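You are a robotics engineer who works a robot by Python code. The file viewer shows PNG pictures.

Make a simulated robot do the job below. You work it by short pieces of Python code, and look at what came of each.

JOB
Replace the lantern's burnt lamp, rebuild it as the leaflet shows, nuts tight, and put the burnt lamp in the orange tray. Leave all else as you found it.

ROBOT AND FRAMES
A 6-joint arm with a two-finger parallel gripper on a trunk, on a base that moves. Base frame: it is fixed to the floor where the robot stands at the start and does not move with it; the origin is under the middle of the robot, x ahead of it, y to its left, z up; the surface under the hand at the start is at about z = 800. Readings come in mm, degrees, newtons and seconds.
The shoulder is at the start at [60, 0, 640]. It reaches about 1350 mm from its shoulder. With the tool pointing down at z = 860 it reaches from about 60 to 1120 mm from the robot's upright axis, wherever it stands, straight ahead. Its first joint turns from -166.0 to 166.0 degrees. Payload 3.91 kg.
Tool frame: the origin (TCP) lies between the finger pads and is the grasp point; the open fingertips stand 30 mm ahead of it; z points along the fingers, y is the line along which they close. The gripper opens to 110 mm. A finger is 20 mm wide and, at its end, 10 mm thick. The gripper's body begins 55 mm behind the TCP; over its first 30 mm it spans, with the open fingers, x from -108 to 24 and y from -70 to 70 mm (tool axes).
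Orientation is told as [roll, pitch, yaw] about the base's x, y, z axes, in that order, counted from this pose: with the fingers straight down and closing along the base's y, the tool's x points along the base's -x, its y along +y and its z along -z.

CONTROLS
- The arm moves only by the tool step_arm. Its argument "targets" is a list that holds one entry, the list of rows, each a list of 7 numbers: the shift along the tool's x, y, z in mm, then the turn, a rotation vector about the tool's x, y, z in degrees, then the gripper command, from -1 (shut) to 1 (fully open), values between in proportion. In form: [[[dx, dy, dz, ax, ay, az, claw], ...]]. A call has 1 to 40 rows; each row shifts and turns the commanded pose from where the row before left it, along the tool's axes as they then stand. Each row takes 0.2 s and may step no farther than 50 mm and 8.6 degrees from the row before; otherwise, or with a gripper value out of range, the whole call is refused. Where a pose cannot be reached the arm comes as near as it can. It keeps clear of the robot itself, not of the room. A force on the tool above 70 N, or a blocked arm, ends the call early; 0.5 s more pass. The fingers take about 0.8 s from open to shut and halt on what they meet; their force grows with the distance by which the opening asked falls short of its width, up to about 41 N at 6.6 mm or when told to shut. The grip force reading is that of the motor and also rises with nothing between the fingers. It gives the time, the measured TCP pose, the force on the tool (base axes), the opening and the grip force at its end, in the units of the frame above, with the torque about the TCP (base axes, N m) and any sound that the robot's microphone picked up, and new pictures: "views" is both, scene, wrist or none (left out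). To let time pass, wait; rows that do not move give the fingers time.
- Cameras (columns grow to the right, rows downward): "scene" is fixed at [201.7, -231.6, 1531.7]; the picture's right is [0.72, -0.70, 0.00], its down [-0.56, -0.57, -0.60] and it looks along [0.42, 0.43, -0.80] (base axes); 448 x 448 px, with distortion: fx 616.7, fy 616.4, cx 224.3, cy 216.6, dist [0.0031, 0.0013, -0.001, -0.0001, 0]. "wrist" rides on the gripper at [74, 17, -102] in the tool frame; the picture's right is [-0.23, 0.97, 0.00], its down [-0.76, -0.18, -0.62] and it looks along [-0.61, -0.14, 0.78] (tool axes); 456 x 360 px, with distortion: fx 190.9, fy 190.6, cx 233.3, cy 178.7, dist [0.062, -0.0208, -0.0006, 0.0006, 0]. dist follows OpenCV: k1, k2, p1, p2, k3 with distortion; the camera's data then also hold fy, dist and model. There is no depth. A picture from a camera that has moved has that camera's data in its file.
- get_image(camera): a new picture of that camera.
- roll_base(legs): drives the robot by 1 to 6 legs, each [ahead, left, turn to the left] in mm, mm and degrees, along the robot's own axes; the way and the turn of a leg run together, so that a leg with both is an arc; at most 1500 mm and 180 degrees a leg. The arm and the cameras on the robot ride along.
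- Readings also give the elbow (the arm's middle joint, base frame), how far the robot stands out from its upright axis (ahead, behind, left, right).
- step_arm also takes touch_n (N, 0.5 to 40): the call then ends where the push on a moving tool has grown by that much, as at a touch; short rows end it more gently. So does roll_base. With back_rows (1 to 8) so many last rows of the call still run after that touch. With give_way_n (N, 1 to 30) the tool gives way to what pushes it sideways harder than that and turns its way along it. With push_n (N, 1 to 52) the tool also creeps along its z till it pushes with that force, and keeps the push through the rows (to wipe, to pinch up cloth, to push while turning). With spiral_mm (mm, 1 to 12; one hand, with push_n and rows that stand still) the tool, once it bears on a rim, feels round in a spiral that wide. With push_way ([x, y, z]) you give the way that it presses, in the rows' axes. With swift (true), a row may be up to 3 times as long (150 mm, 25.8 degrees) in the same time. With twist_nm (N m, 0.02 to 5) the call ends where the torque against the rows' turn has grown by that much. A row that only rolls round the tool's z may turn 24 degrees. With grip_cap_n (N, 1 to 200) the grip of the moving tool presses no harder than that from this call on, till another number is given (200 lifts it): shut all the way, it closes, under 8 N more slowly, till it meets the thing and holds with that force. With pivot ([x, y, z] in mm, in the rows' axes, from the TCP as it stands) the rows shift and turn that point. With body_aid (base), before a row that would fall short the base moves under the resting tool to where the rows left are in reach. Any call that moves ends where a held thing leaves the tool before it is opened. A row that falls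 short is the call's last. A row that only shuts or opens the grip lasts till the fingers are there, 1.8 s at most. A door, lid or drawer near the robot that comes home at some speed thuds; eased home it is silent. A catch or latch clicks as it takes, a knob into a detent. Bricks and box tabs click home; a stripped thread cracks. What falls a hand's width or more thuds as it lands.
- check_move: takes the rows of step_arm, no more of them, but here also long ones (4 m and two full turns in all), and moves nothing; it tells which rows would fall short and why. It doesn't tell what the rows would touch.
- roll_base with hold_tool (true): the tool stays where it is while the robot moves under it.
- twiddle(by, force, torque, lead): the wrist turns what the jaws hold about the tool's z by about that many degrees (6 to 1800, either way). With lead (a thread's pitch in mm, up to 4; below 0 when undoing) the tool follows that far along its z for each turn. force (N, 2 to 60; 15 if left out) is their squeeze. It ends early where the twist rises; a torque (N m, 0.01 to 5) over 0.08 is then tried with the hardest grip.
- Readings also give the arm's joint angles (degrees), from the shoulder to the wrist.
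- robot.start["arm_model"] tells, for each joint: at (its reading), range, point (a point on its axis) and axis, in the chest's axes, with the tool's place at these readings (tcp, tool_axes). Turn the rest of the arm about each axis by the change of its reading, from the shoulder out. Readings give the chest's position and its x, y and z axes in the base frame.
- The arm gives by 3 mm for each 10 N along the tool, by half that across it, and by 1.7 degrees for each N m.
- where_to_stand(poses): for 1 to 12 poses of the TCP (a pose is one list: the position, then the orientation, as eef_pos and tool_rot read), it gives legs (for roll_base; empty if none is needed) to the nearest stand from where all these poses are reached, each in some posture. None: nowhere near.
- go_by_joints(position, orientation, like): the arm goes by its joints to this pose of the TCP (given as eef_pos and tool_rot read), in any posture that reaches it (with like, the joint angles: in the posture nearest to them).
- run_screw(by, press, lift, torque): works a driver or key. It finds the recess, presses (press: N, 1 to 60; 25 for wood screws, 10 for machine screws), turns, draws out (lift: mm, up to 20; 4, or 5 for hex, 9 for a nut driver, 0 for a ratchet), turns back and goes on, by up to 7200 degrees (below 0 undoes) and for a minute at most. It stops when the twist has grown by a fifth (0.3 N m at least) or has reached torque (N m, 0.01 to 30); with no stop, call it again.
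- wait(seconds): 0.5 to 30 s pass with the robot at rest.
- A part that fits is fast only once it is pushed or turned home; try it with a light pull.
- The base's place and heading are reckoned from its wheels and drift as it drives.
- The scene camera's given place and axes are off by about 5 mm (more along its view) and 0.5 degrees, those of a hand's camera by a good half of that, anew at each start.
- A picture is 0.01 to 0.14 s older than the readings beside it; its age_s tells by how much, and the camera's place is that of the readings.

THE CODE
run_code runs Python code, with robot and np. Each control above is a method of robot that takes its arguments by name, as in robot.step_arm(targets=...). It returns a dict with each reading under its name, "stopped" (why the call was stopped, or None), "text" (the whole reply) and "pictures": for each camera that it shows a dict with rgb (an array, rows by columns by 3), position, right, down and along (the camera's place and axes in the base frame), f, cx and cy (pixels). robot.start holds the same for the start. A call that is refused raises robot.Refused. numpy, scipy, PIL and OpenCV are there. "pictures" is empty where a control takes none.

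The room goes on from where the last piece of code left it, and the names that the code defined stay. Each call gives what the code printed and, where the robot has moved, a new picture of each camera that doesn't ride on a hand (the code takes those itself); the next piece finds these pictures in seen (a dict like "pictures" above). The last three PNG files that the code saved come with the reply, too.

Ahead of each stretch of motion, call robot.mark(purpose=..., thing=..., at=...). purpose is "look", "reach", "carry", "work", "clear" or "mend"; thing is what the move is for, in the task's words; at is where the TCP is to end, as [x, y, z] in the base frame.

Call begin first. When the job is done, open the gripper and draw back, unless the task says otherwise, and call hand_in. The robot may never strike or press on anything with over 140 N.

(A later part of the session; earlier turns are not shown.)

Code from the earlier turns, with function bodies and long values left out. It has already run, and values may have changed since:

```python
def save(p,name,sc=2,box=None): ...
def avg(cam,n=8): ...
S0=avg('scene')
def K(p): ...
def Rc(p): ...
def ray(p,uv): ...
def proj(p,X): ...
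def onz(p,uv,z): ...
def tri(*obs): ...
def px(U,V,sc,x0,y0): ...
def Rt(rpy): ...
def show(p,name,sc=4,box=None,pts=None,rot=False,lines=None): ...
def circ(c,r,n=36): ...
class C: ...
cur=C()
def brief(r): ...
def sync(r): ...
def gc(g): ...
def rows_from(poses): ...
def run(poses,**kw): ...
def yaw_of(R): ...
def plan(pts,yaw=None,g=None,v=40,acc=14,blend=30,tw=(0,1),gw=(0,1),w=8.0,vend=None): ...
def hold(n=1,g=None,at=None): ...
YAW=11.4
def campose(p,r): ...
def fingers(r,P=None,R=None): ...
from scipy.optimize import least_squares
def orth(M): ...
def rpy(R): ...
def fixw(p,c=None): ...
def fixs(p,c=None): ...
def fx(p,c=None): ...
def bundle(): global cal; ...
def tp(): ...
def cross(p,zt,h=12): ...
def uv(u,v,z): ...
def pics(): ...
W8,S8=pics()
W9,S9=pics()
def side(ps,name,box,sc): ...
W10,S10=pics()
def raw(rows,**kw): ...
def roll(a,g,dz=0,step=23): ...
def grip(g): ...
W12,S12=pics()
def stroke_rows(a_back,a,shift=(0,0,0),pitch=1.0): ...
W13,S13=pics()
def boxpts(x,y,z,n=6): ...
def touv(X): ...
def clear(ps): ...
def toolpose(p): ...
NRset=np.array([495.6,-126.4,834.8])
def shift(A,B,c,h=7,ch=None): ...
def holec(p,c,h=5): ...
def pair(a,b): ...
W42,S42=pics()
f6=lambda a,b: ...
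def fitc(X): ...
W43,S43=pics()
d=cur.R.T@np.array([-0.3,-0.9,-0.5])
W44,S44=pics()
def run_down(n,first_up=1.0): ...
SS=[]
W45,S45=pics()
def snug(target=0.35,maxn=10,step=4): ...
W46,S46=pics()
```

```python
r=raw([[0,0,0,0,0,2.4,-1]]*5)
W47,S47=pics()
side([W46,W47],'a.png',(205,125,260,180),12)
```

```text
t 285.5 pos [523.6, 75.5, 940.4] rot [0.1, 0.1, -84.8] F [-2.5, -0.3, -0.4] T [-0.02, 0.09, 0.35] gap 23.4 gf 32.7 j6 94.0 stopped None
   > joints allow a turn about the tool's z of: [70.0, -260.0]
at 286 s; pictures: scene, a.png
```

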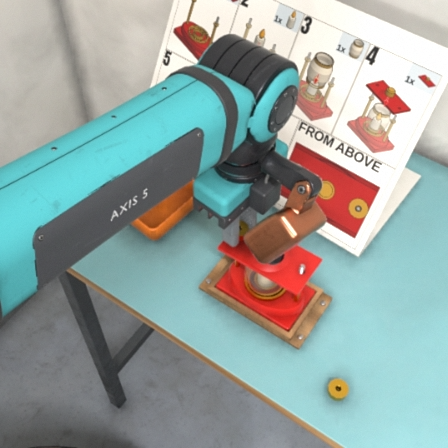

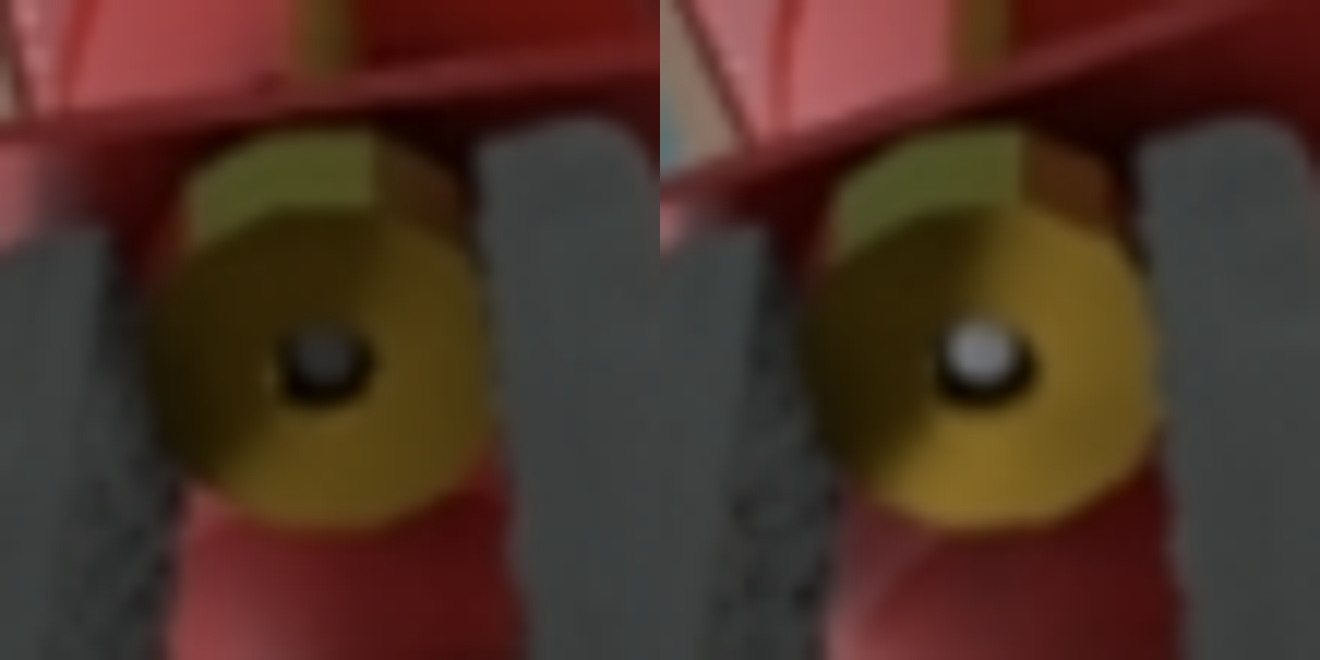

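```python
r=raw([[0,0,0,0,0,2.3,-1]]*3,grip_cap_n=41)
if r['torque'][2]>0.3:
    cur.p=np.array([523.4,75.8,940.3]); cur.R=Rt([0.08,0.15,yaw_of(cur.R)])
    robot.mark(purpose='clear',thing='left nut',at=[523.4,75.8,975])
    r=run(hold(1,g=34))
    W48,S48=pics()
    robot.mark(purpose='reach',thing='right nut',at=NRset.tolist())
    NRg=np.array([495.7,-126.3,834.8])
    ps=plan([(523.4,75.8,984),(NRg[0],NRg[1],972),NRg],yaw=YAW,g=36,tw=(.1,.75),blend=[18,45],v=36,acc=10,vend=5)
    print([ (touv(q[None])[0].round().tolist(),round(yaw_of(Q))) for q,Q,g in ps])
    assert clear(ps)>12
    r=run(ps); tp()
    W49,S49=pics()
    show(fx(W49),'a.png',8,(170,115,300,225),lines=cross(W49,20.5))
    side([S0,S49],'c.png',(215,210,290,265),9)
```

```text
t 286.5 pos [523.9, 74.8, 939.5] rot [-0.2, 0.2, -91.7] F [-0.5, -1.6, 0.0] T [-0.04, -0.01, 0.32] gap 23.5 gf 41.3 j6 100.9 stopped None
   > joints allow a turn about the tool's z of: [70.0, -270.0]
t 287.1 pos [523.5, 75.4, 939.8] rot [0.1, 0.5, -92.2] F [-0.8, 0.8, 1.1] T [-0.01, -0.03, 0.01] gap 33.9 gf 0.0 j6 101.1 stopped None
   > mean force: [-0.52, -0.78, 0.41]
   > joints allow a turn about the tool's z of: [70.0, -270.0]
[([-0.0, 45.0, 946.0], -93), ([-0.0, 45.0, 962.0], -93), ([-2.0, 41.0, 979.0], -91), ([-7.0, 26.0, 983.0], -84), ([-13.0, 9.0, 982.0], -76), ([-18.0, -8.0, 981.0], -68), ([-24.0, -24.0, 980.0], -60), ([-30.0, -41.0, 979.0], -52), ([-36.0, -57.0, 978.0], -45), ([-42.0, -74.0, 977.0], -37), ([-47.0, -91.0, 976.0], -29), ([-53.0, -107.0, 974.0], -21), ([-59.0, -124.0, 971.0], -13), ([-64.0, -137.0, 961.0], -6), ([-67.0, -145.0, 946.0], 2), ([-67.0, -148.0, 929.0], 10), ([-67.0, -148.0, 911.0], 11), ([-67.0, -148.0, 893.0], 11), ([-67.0, -148.0, 876.0], 11), ([-67.0, -148.0, 858.0], 11), ([-67.0, -148.0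, 846.0], 11), ([-67.0, -148.0, 838.0], 11), ([-67.0, -148.0, 835.0], 11)]
rows 23 clear {'lantern': 23, 'tray': 187, 'leaflet': 116}
t 292.1 pos [497.7, -126.1, 832.4] rot [0.2, 0.0, 12.0] F [-0.3, 0.4, 0.0] T [0.02, 0.02, 0.0] gap 36.7 gf 0.1 j6 -28.2 stopped None
   > joints allow a turn about the tool's z of: [200.0, -140.0]
   true [497.84, -126.01, 832.29] [0.07, -0.01, 11.97] cmd [495.7, -126.3, 834.8] [0.0, 0.0, 11.4]
at 292 s; pictures: scene, a.png, c.png
```

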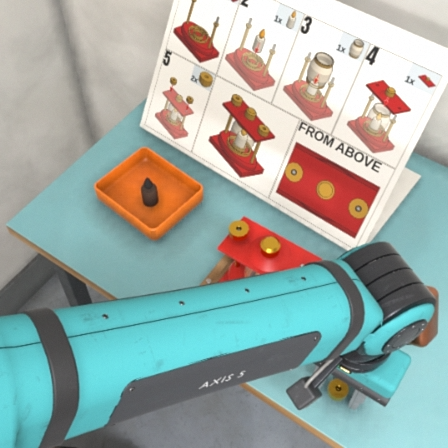

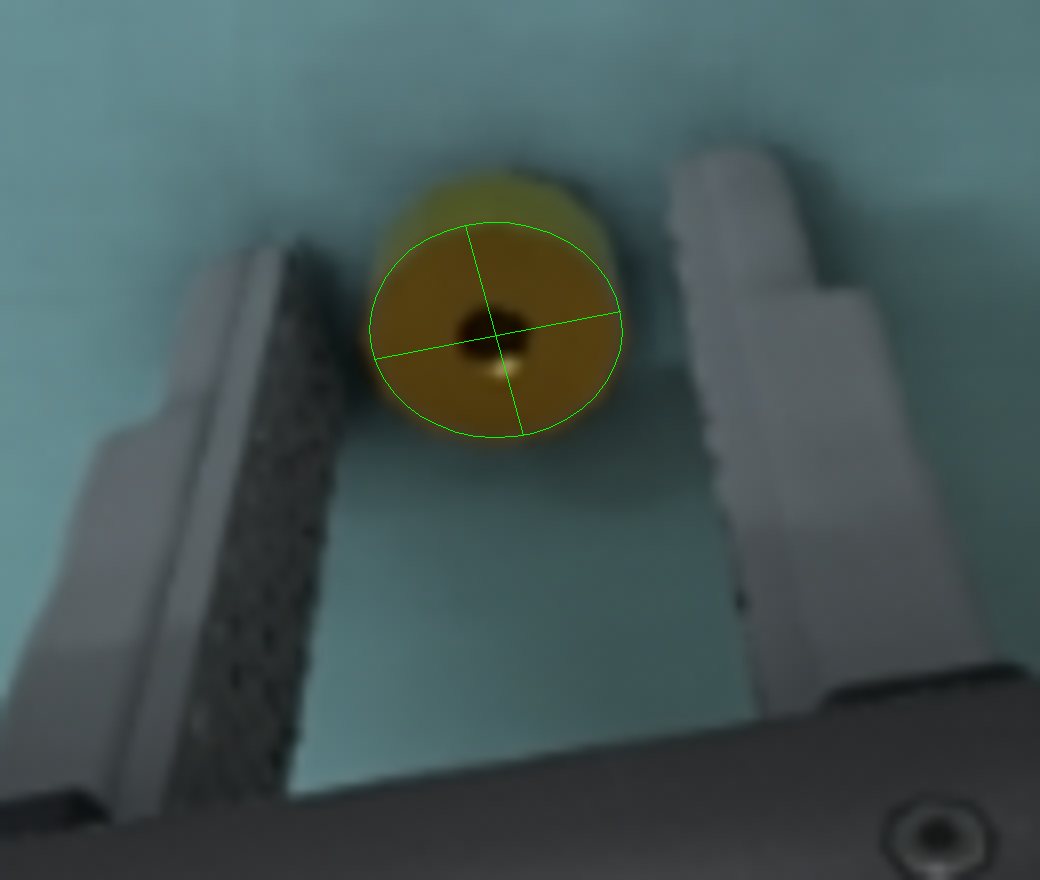

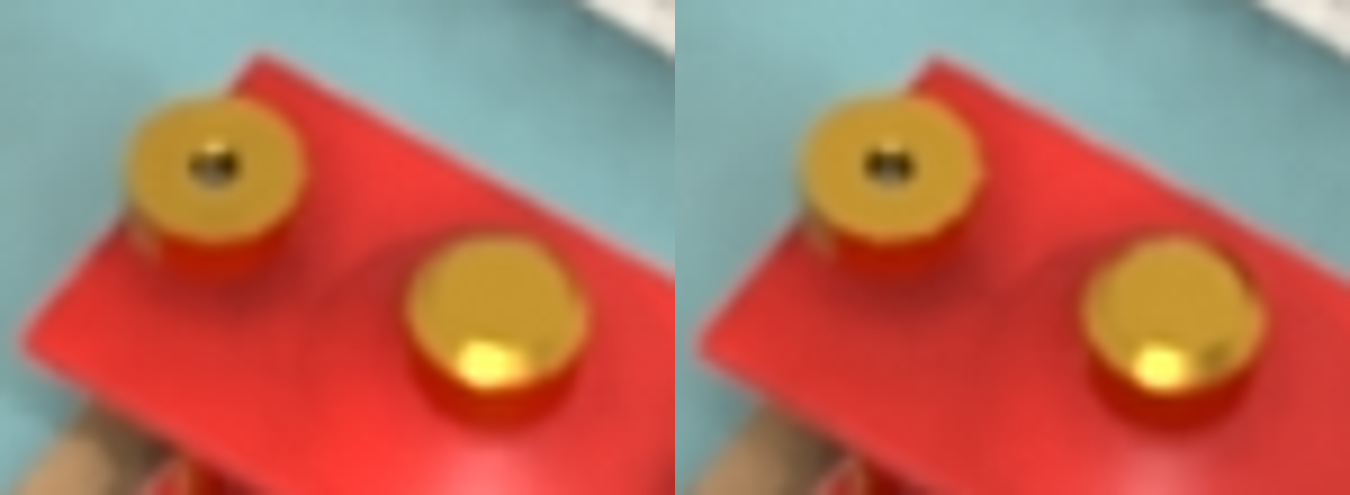

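```python
side([W46,W47,W48],'c.png',(210,130,255,175),11)
P,R=toolpose(W49); X=onz(fx(W49),px(494,335,8,170,115),814.2); print(X,X-P)
cur.p=np.array([497.3,-126.1,832.8]); cur.R=Rt([0.05,0,11.9])
q=cur.p+np.r_[(X-P)[:2],2.0]
r=run([(q,cur.R,32),(q,cur.R,29)]+[(q,cur.R,0)]*2,grip_cap_n=20); tp()
W50,S50=pics()
show(fx(W50),'a.png',8,(170,115,300,225),lines=cross(W50,20.5))
```

```text
[ 496.2  -126.16  814.2 ] [ -1.56  -0.09 -18.16]
t 293.3 pos [494.5, -127.0, 834.8] rot [0.2, 0.2, 11.9] F [-0.3, -0.1, 0.4] T [-0.02, 0.0, -0.03] gap 23.8 gf 17.8 j6 -28.3 stopped None
   > mean force: [0.02, -0.07, -0.02]
   > joints allow a turn about the tool's z of: [200.0, -140.0]
   true [495.72, -127.68, 834.15] [0.15, 0.16, 11.93] cmd [495.74, -126.19, 834.8] [0.05, 0.0, 11.9]
at 293 s; pictures: scene, c.png, a.png
```

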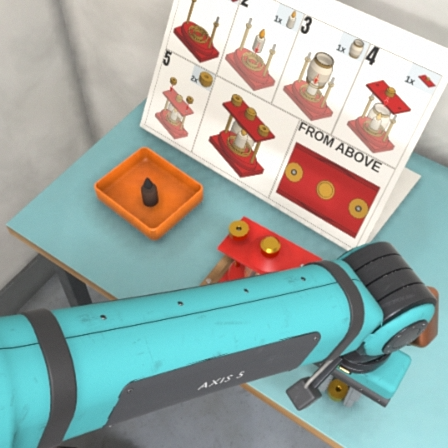

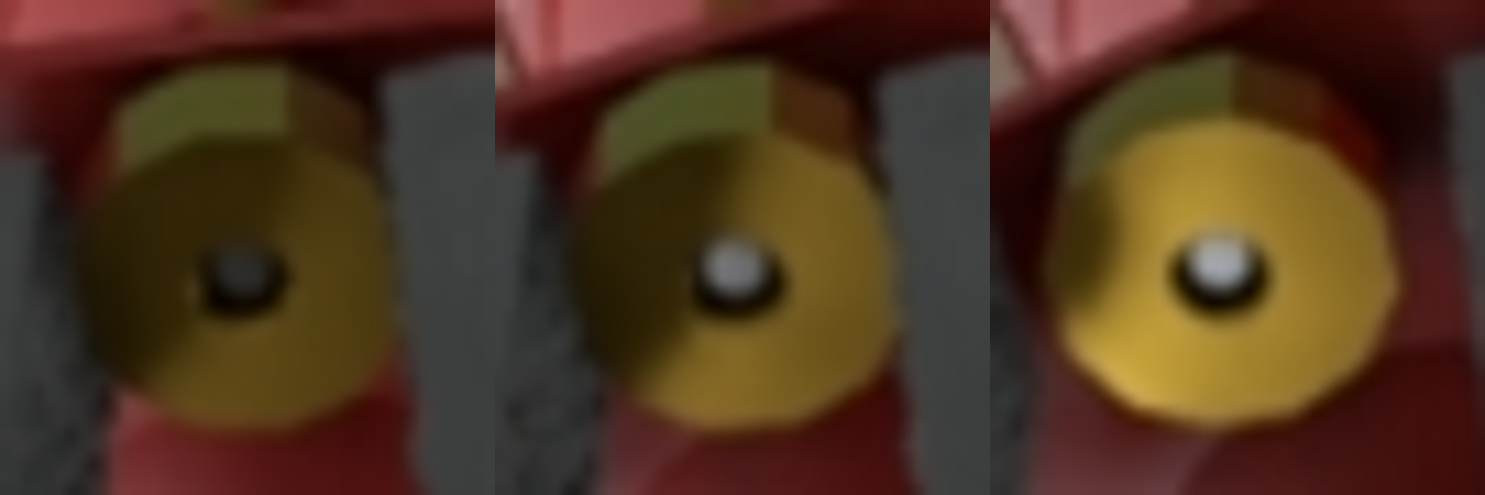

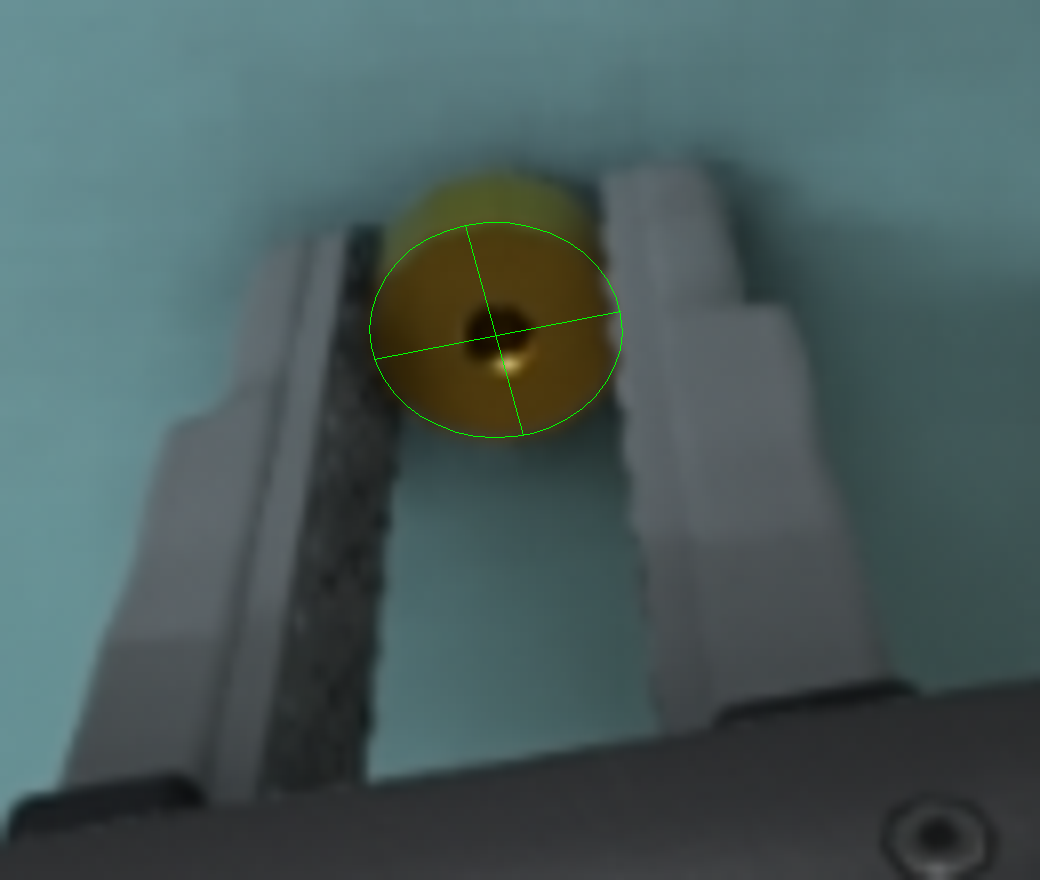

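```python
c=px(786,552,7,190,190); dd=shift(S42,S48,c,5); dS=onz(fx(S42),np.array(c)+dd,908)-onz(fx(S42),c,908); print(dd,dS)
SR=np.array([541.1,-13.2,953])+dS
cur.p=np.array([495.4,-126.7,834.7])
robot.mark(purpose='carry',thing='right nut',at=[float(SR[0]),float(SR[1]),942])
ps=plan([(495.4,-126.7,972),(SR[0],SR[1],978),SR],yaw=150,tw=(.2,.93),blend=[45,18],v=34,acc=10,vend=5)
print([ (touv(q[None])[0].round().tolist(),round(yaw_of(Q))) for q,Q,g in ps])
assert clear(ps)>10
r=run(ps); tp()
W51,S51=pics(); P,R=toolpose(W51); print(P)
show(fx(W51),'a.png',9,(140,95,300,225),lines=cross(W51,P[2]-902.7,3.7)[2:])
side([S48,S51],'c.png',(260,225,340,305),9)
```

```text
[-0.62  0.36] [-0.91  0.17  0.  ]
[([-68.0, -148.0, 840.0], 12), ([-68.0, -148.0, 851.0], 12), ([-68.0, -148.0, 862.0], 12), ([-68.0, -148.0, 872.0], 12), ([-68.0, -148.0, 883.0], 12), ([-68.0, -148.0, 894.0], 17), ([-68.0, -148.0, 904.0], 25), ([-68.0, -148.0, 915.0], 32), ([-68.0, -148.0, 926.0], 40), ([-67.0, -148.0, 936.0], 48), ([-66.0, -146.0, 947.0], 55), ([-64.0, -142.0, 956.0], 63), ([-60.0, -136.0, 964.0], 71), ([-55.0, -128.0, 970.0], 78), ([-49.0, -120.0, 973.0], 86), ([-44.0, -111.0, 974.0], 94), ([-38.0, -102.0, 975.0], 102), ([-32.0, -93.0, 975.0], 109), ([-26.0, -84.0, 976.0], 117), ([-21.0, -75.0, 976.0], 125), ([-15.0, -66.0, 977.0], 132), ([-9.0, -57.0, 977.0], 140), ([-4.0, -49.0, 973.0], 148), ([-1.0, -46.0, 964.0], 150), ([-1.0, -46.0, 956.0], 150), ([-1.0, -46.0, 953.0], 150)]
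rows 26 clear {'lantern': 23, 'tray': 211, 'leaflet': 119}
t 298.9 pos [540.3, -13.3, 954.3] rot [0.0, 0.0, 149.7] F [0.0, 0.8, -0.9] T [-0.02, 0.02, 0.01] gap 23.8 gf 17.7 j6 -151.4 stopped None
   > joints allow a turn about the tool's z of: [320.0, -20.0]
   true [541.92, -12.88, 954.55] [-0.0, -0.12, 149.85] cmd [540.19, -13.03, 953.0] [0.0, 0.0, 150.0]
[540.95 -13.13 954.4 ]
at 299 s; pictures: scene, a.png, c.png
```

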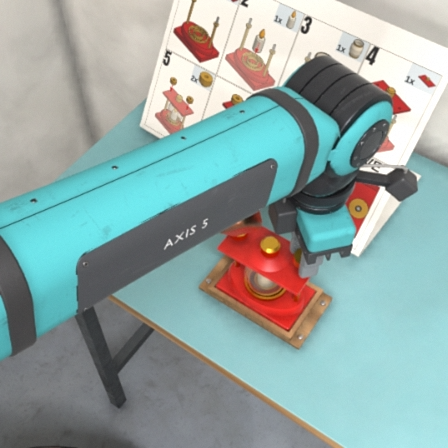

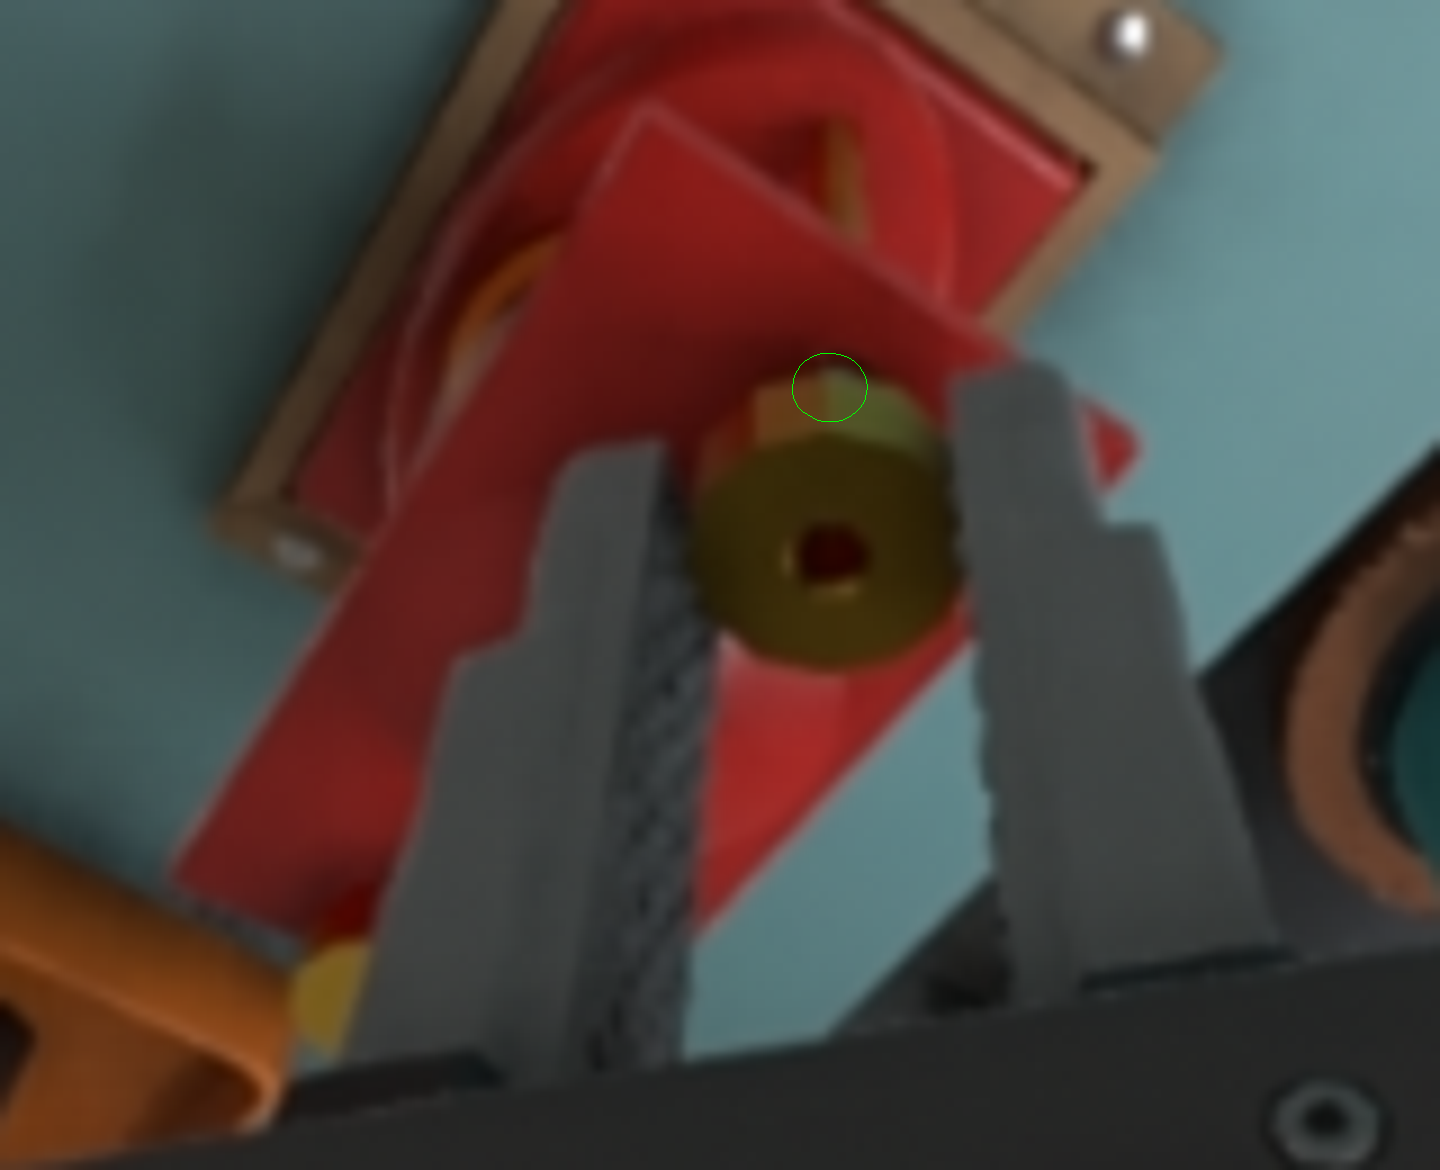

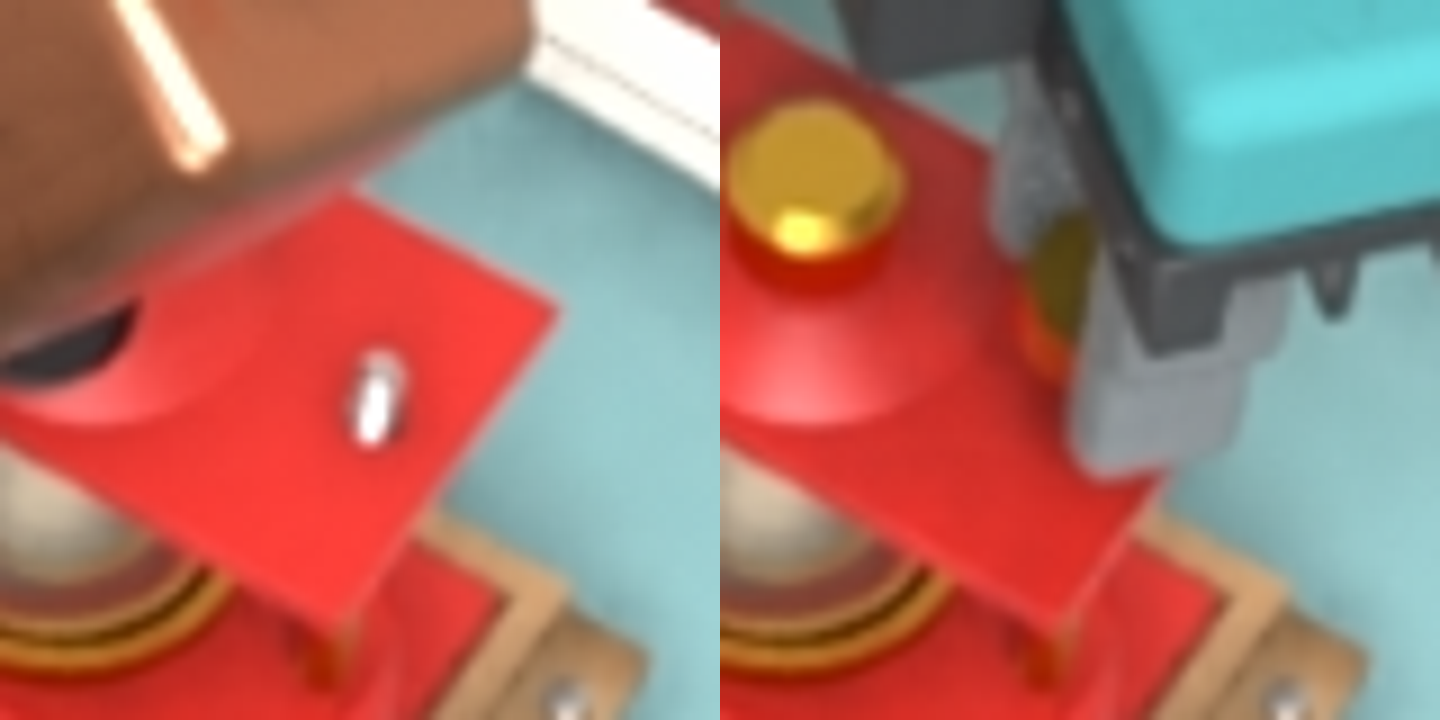

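```python
w=fx(W51); f9=lambda a,b:px(a,b,9,140,95)
fr,nr,fl=[onz(w,f9(*a),902.7) for a in[(647,110),(1143,443),(168,878)]]
vv=(fl-fr)/np.linalg.norm(fl-fr); Lp=np.linalg.norm(fl-fr); print(Lp,np.linalg.norm(fr-nr))
h=(fr+nr)/2+vv*(113.5/2-45.25); print('hole',h,h-P,R.T@(h-P))
print('foot',R.T@(onz(w,f9(836,137),835)-P))
print(proj(w,[P+R@np.array([0,0,P[2]-z]) for z in(835,870,902)])*9-np.array([140,95])*9+4)
show(w,'a.png',16,(205,95,260,145),lines=[[P+R@np.array([0,s,P[2]-z]) for z in(835,914)] for s in(-3,3)])
```

```text
112.86913986437676 57.79146108750664
hole [540.76 -14.53 902.7 ] [ -0.19  -1.4  -51.7 ] [ 0.59  1.31 51.7 ]
foot [  0.87   0.68 119.4 ]
[[832.37 144.91]
 [831.22 254.61]
 [829.86 384.75]]
at 299 s; pictures: a.png
```

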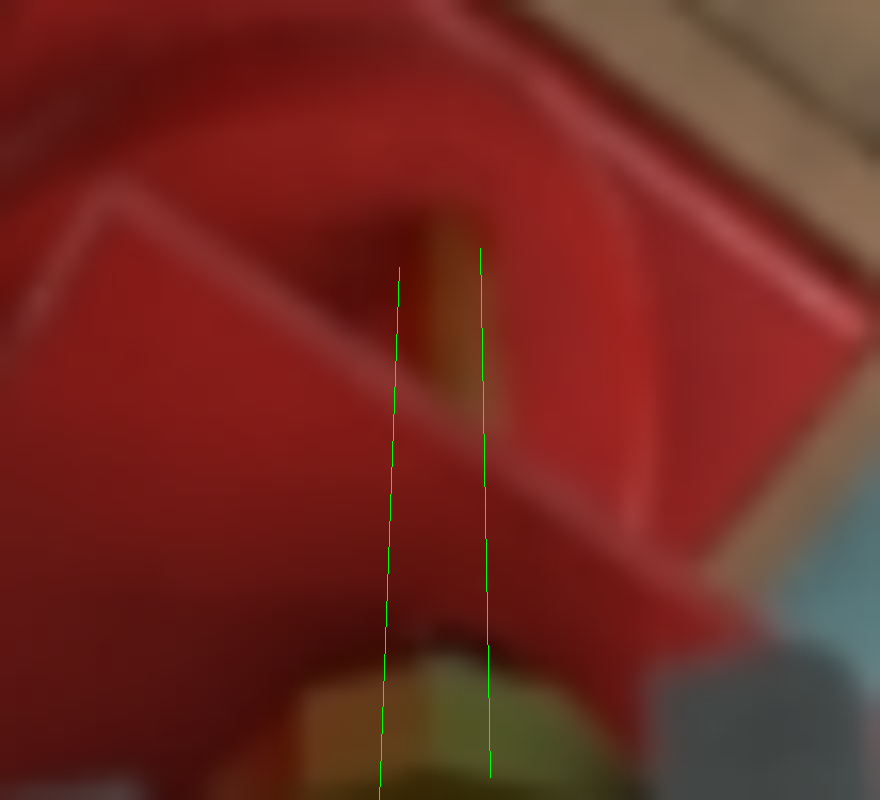

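```python
q=cur.p+np.array([0.2,-0.8,0])
r=run(plan([(q[0],q[1],950.5),(q[0],q[1],935)],v=2.2,acc=2,blend=1),touch_n=3); tp()
W52,S52=pics(); P,R=toolpose(W52); print(P,q)
show(fx(W52),'a.png',8,(170,100,300,215),lines=cross(W52,20.5))
side([S51,S52],'c.png',(260,225,340,305),9)
```

```text
t 300.6 pos [540.9, -14.0, 948.3] rot [0.0, 0.0, 149.7] F [0.2, -0.2, -0.7] T [0.01, -0.01, -0.03] gap 23.8 gf 18.1 j6 -151.4 stopped stopped in row 6: the force on the tool changed by as much as was asked; the commanded pose now lies on the row's line, as far along as the tool got
   > joints allow a turn about the tool's z of: [320.0, -20.0]
   > stopped in row 6: the force on the tool changed by as much as was asked; the commanded pose now lies on the row's line, as far along as the tool got
   true [541.5, -13.84, 949.33] [0.01, -0.03, 149.79] cmd [540.9, -14.0, 948.3] [0.0, 0.0, 149.7]
[541.14 -13.93 948.71] [540.39 -13.83 953.  ]
at 301 s; pictures: scene, a.png, c.png
```

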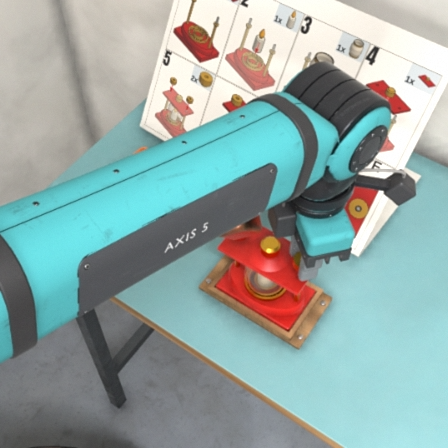

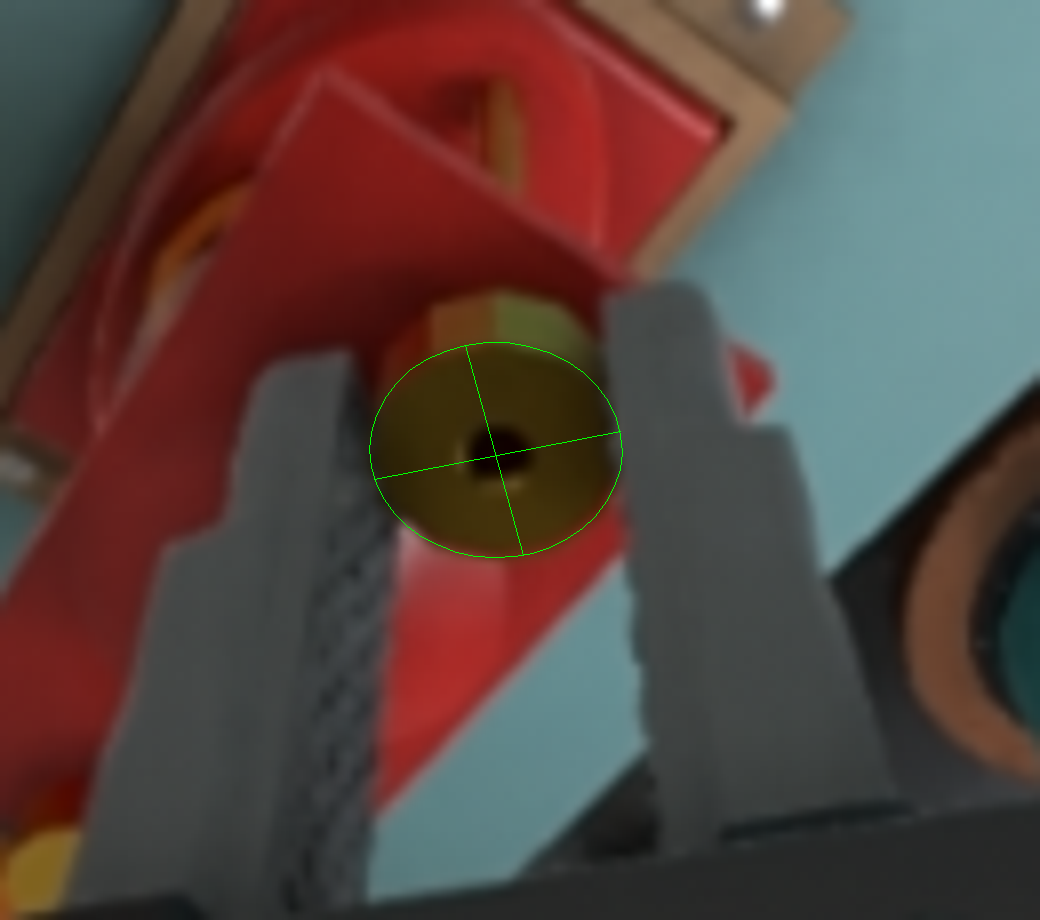

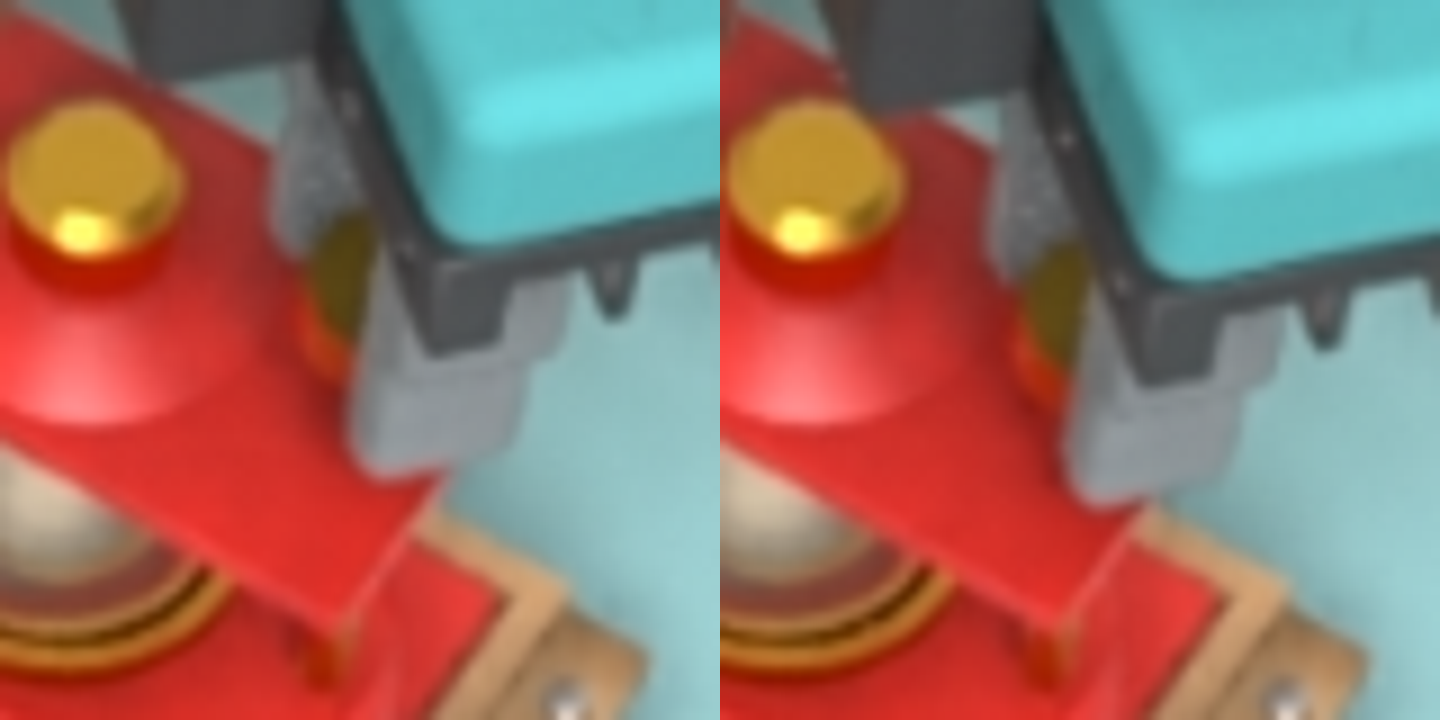

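```python
w=fx(W52); f8=lambda a,b:px(a,b,8,170,100)
fr,nr=[onz(w,f8(*a),902.7) for a in[(327,72),(779,378)]]
h=(fr+nr)/2+vv*11.5; print('hole from plate',h-P,R.T@(h-P))
cb=f8(722,128)
for W,zt,hp in((W12,917.4,(500,352)),(W13,922.5,(497,338))):
    w2=fx(W); Xb=onz(w,cb,817); guess=proj(w2,Xb)[0]; Xs=onz(w2,px(*hp,8,170,115),zt); print(guess,Xs,Xb)
dd=shift(W52,{'rgb':np.roll(W12['rgb'],(0,0),(0,1))},cb,5); print(dd)
Xb12=onz(fx(W12),np.array(cb)+dd,817); Xs12=onz(fx(W12),px(500,352,8,170,115),917.4)
est=onz(w,cb,817)+Xs12-Xb12; print('stud from base',est-P,R.T@(est-P))
print('nut in hand',R.T@(onz(w,f8(497,453),P[2]-20.4)-P))
show(w,'a.png',14,(205,95,280,145),lines=[[P+R@np.array([0,s,P[2]-z]) for z in(835,914)] for s in(-3,3)],pts=[Xb])
P2,R2=toolpose(W12)
show(fx(W12),'b.png',14,(205,95,280,145),lines=[[np.r_[Xs12[:2],z]+R2@np.array([0,s,0]) for z in(835,914)] for s in(-3,3)],pts=[Xb12])
```

```text
hole from plate [  0.3   -1.39 -46.01] [ 0.97  1.04 46.01]
[260.85 120.02] [540.07 -12.54 917.4 ] [509.94 -31.82 817.  ]
[261.29 106.99] [539.75 -12.89 922.5 ] [509.94 -31.82 817.  ]
[0.89 4.6 ]
stud from base [ -1.04   1.15 -31.31] [-1.47 -0.47 31.31]
nut in hand [ 0.33  0.18 20.4 ]
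at 301 s; pictures: a.png, b.png
```

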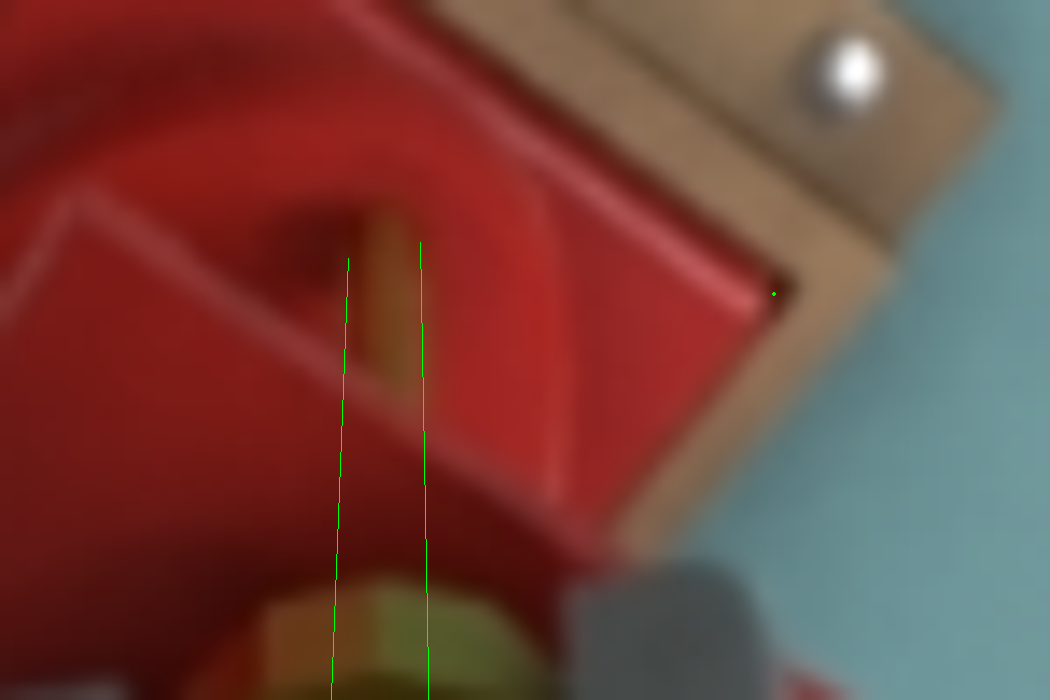

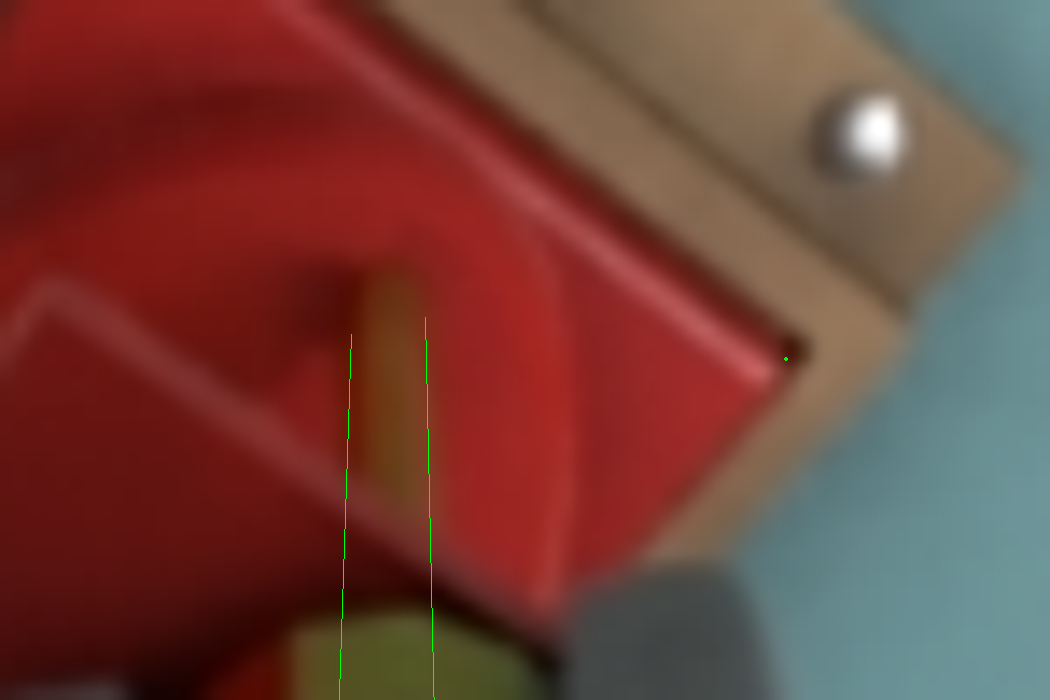

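```python
def tm(A,B,c,h,g):
    from scipy.ndimage import map_coordinates as mc
    a=A['rgb'];b=B['rgb']; yy,xx=np.mgrid[-h:h+1,-h:h+1]; xx=xx+c[0];yy=yy+c[1]
    pa=np.stack([mc(a[...,k],[yy,xx],order=3) for k in range(3)])
    f=lambda d:(np.stack([mc(b[...,k],[yy+d[1],xx+d[0]],order=3) for k in range(3)])*d[2]-pa).ravel()
    return np.array(c)+least_squares(f,[g[0]-c[0],g[1]-c[1],1],loss='soft_l1',f_scale=8).x[:2]
for nm,c,z,h_ in(('plateFR',f8(327,76),902.7,4),('foot',f8(500,88),835,3),('base',f8(712,133),817,2),('screw',f8(765,5),808,3)):
    X=onz(w,c,z)
    for W,zt,hp in((W12,917.4,(500,352)),(W10,916.6,(495,336))):
        w2=fx(W); c2=tm(W52,W,c,h_,proj(w2,X)[0]); Xs=onz(w2,px(*hp,8,170,115),zt); e=X+Xs-onz(w2,c2,z)
        print(nm,(e-P)[:2],(R.T@(e-P))[:2],'pose diff',(X-onz(w2,c2,z))[:2])
# scene: stud seen in S48 against earlier nut centres
print('stud S48',onz(fx(S48),px(383,368,9,260,225),914.3),'nut S8',onz(fx(S8),px(474,205,7,235,235),916.2),'tool then',toolpose(W8)[0],'tool now',P)
for S,W in((S12,W12),(S10,W10),(S9,W9),(S51,W51)):
    c=px(1125-720,470,9,260,225); X=onz(fx(S52),c,P[2]-22); P2=toolpose(W)[0]; c2=tm(S52,S,c,7,proj(fx(S),X+P2-P)[0]); print('scene says tool now',(P2+X-onz(fx(S),c2,P2[2]-22)))
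```

```text
plateFR [-1.74 -1.01] [-0.99  1.74] pose diff [-0.67 -2.4 ]
plateFR [-0.6  -0.29] [-0.37  0.55] pose diff [-1.   -0.89]
foot [-0.91  0.58] [-1.07 -0.05] pose diff [ 0.16 -0.81]
foot [-0.17  0.5 ] [-0.39 -0.35] pose diff [-0.57 -0.1 ]
base [-0.87  1.03] [-1.26 -0.45] pose diff [ 0.19 -0.37]
base [0.58 0.66] [ 0.18 -0.87] pose diff [0.19 0.06]
screw [-1.05  1.27] [-1.54 -0.57] pose diff [ 0.02 -0.13]
screw [0.58 0.41] [ 0.3  -0.66] pose diff [ 0.19 -0.19]
stud S48 [540.69 -12.83 914.3 ] nut S8 [541.46 -12.16 916.2 ] tool then [541.91 -13.25 936.54] tool now [541.14 -13.93 948.71]
scene says tool now [540.67 -13.21 948.71]
scene says tool now [539.68 -13.73 948.71]
scene says tool now [539.24 -14.77 948.71]
scene says tool now [540.46 -13.57 948.71]
at 301 s; pictures: none, as the robot has not moved
```

```python
cur.p=np.array([540.6,-13.8,948.7]); cur.R=Rt([0,0,149.9])
robot.mark(purpose='work',thing='right nut',at=[540.4,-13.3,937])
r=raw(grip(0)*2,push_n=5,spiral_mm=2.5,grip_cap_n=28); tp()
W53,S53=pics(); P,R=toolpose(W53); print(P)
show(fx(W53),'a.png',8,(170,100,300,215),lines=cross(W53,20.5))
side([S52,S53],'c.png',(260,225,340,305),9)
```

```text
t 318.4 pos [542.0, -15.6, 941.2] rot [0.1, -0.4, 147.8] F [-3.0, 2.8, 5.7] T [0.15, 0.09, 0.02] gap 23.6 gf 24.0 j6 -149.8 stopped None
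   > mean force: [0.42, 0.83, 4.72]
   > joints allow a turn about the tool's z of: [320.0, -20.0]
   > the tool went since the first touch: [0.5, -1.9, -1.0]
   true [542.47, -16.87, 942.24] [0.03, -0.58, 147.71] cmd [540.6, -13.8, 948.7] [0.0, 0.0, 149.9]
[542.19 -16.11 941.62]
at 318 s; pictures: scene, a.png, c.png
```

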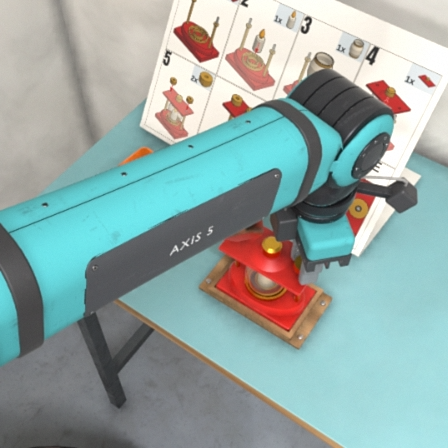

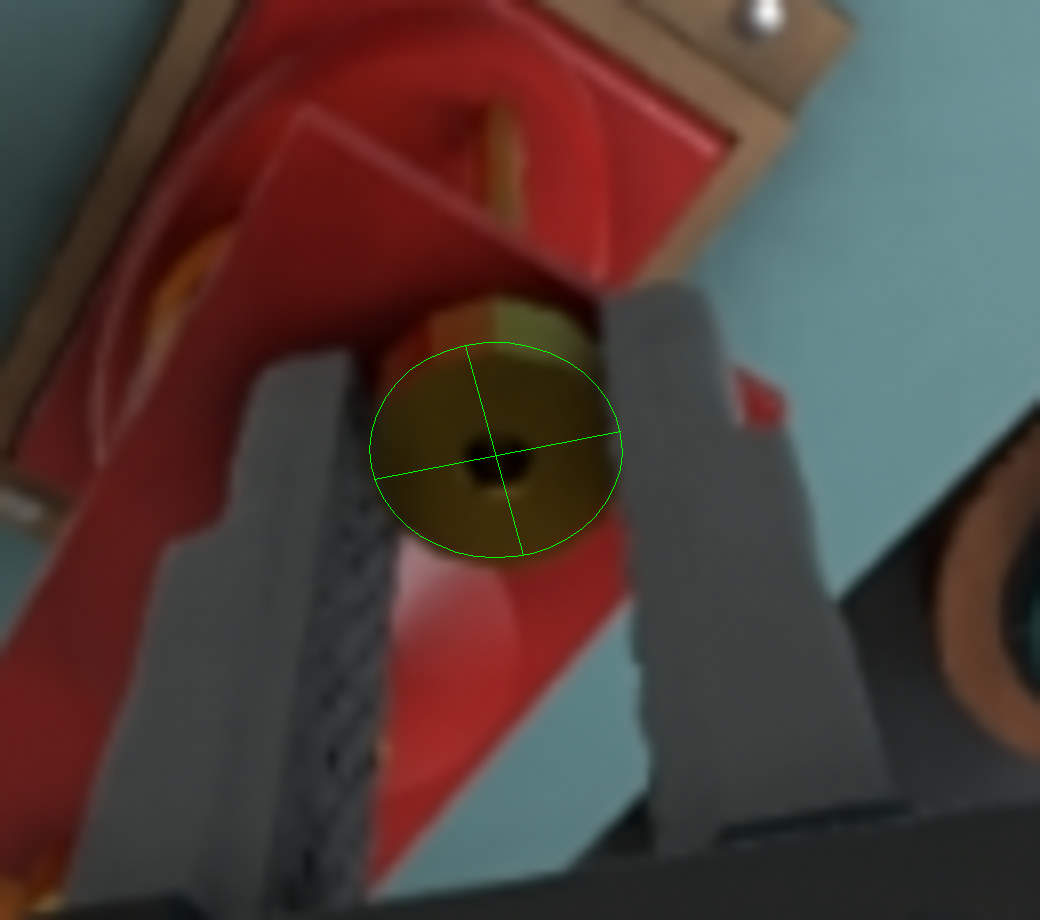

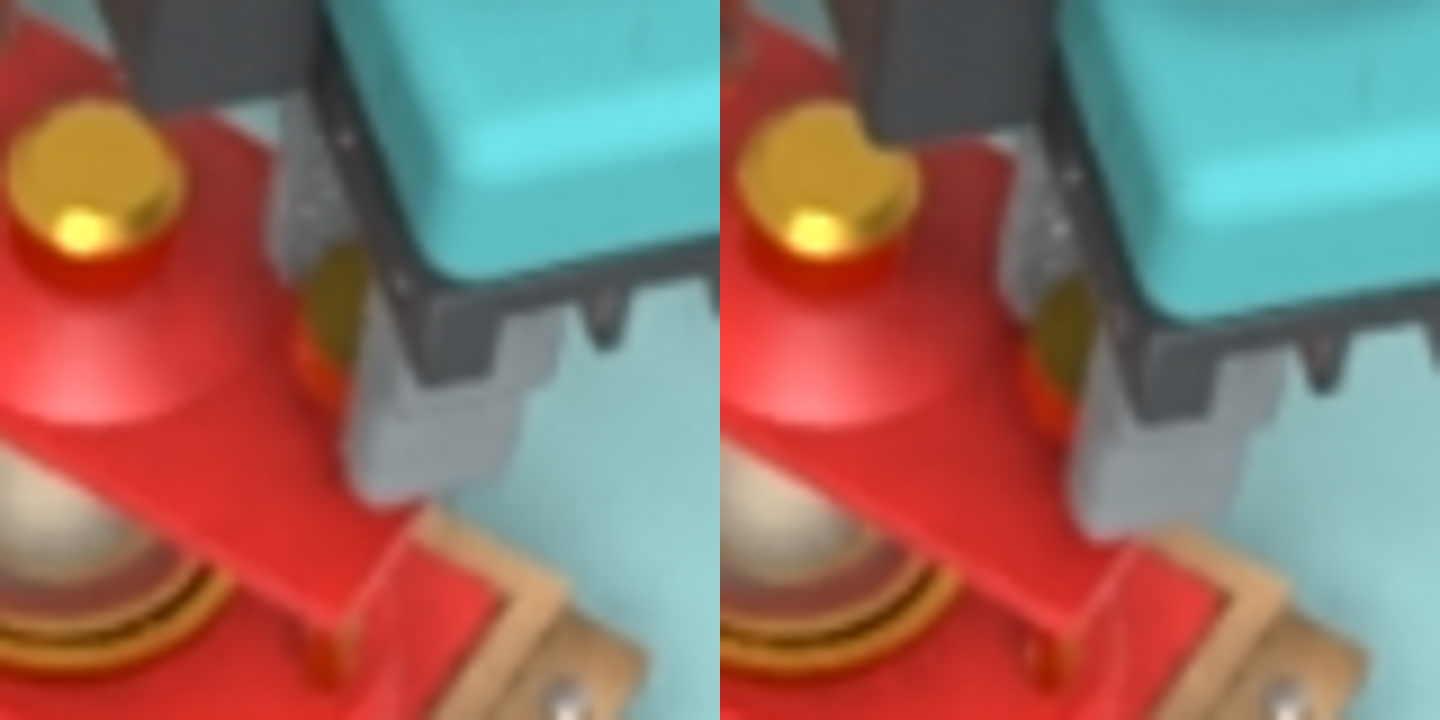

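```python
cur.p=np.array([542.5,-16.6,940.5]); cur.R=Rt([0,-0.1,147.8])
d=cur.R.T@np.array([-1.6,2.8,0.6])
r=raw([[*(d/2),0,0,0,-1]]*2+grip(0)*2,grip_cap_n=20); tp()
W54,S54=pics()
d={'rgb':128+2*(S54['rgb']-S42['rgb'])}; show(d,'b.png',6,(190,200,345,355))
show(fx(W54),'a.png',8,(170,100,300,215),lines=cross(W54,20.5))
```

```text
t 319.3 pos [541.3, -13.8, 941.0] rot [0.2, -0.3, 148.5] F [0.2, -0.8, 2.8] T [-0.06, -0.01, -0.03] gap 24.1 gf 20.2 j6 -150.3 stopped None
   > mean force: [-1.13, -0.37, 2.83]
   > joints allow a turn about the tool's z of: [320.0, -20.0]
   true [541.21, -14.54, 940.71] [0.16, -0.2, 148.57] cmd [540.9, -13.8, 941.1] [0.0, -0.1, 147.8]
at 319 s; pictures: scene, b.png, a.png
```

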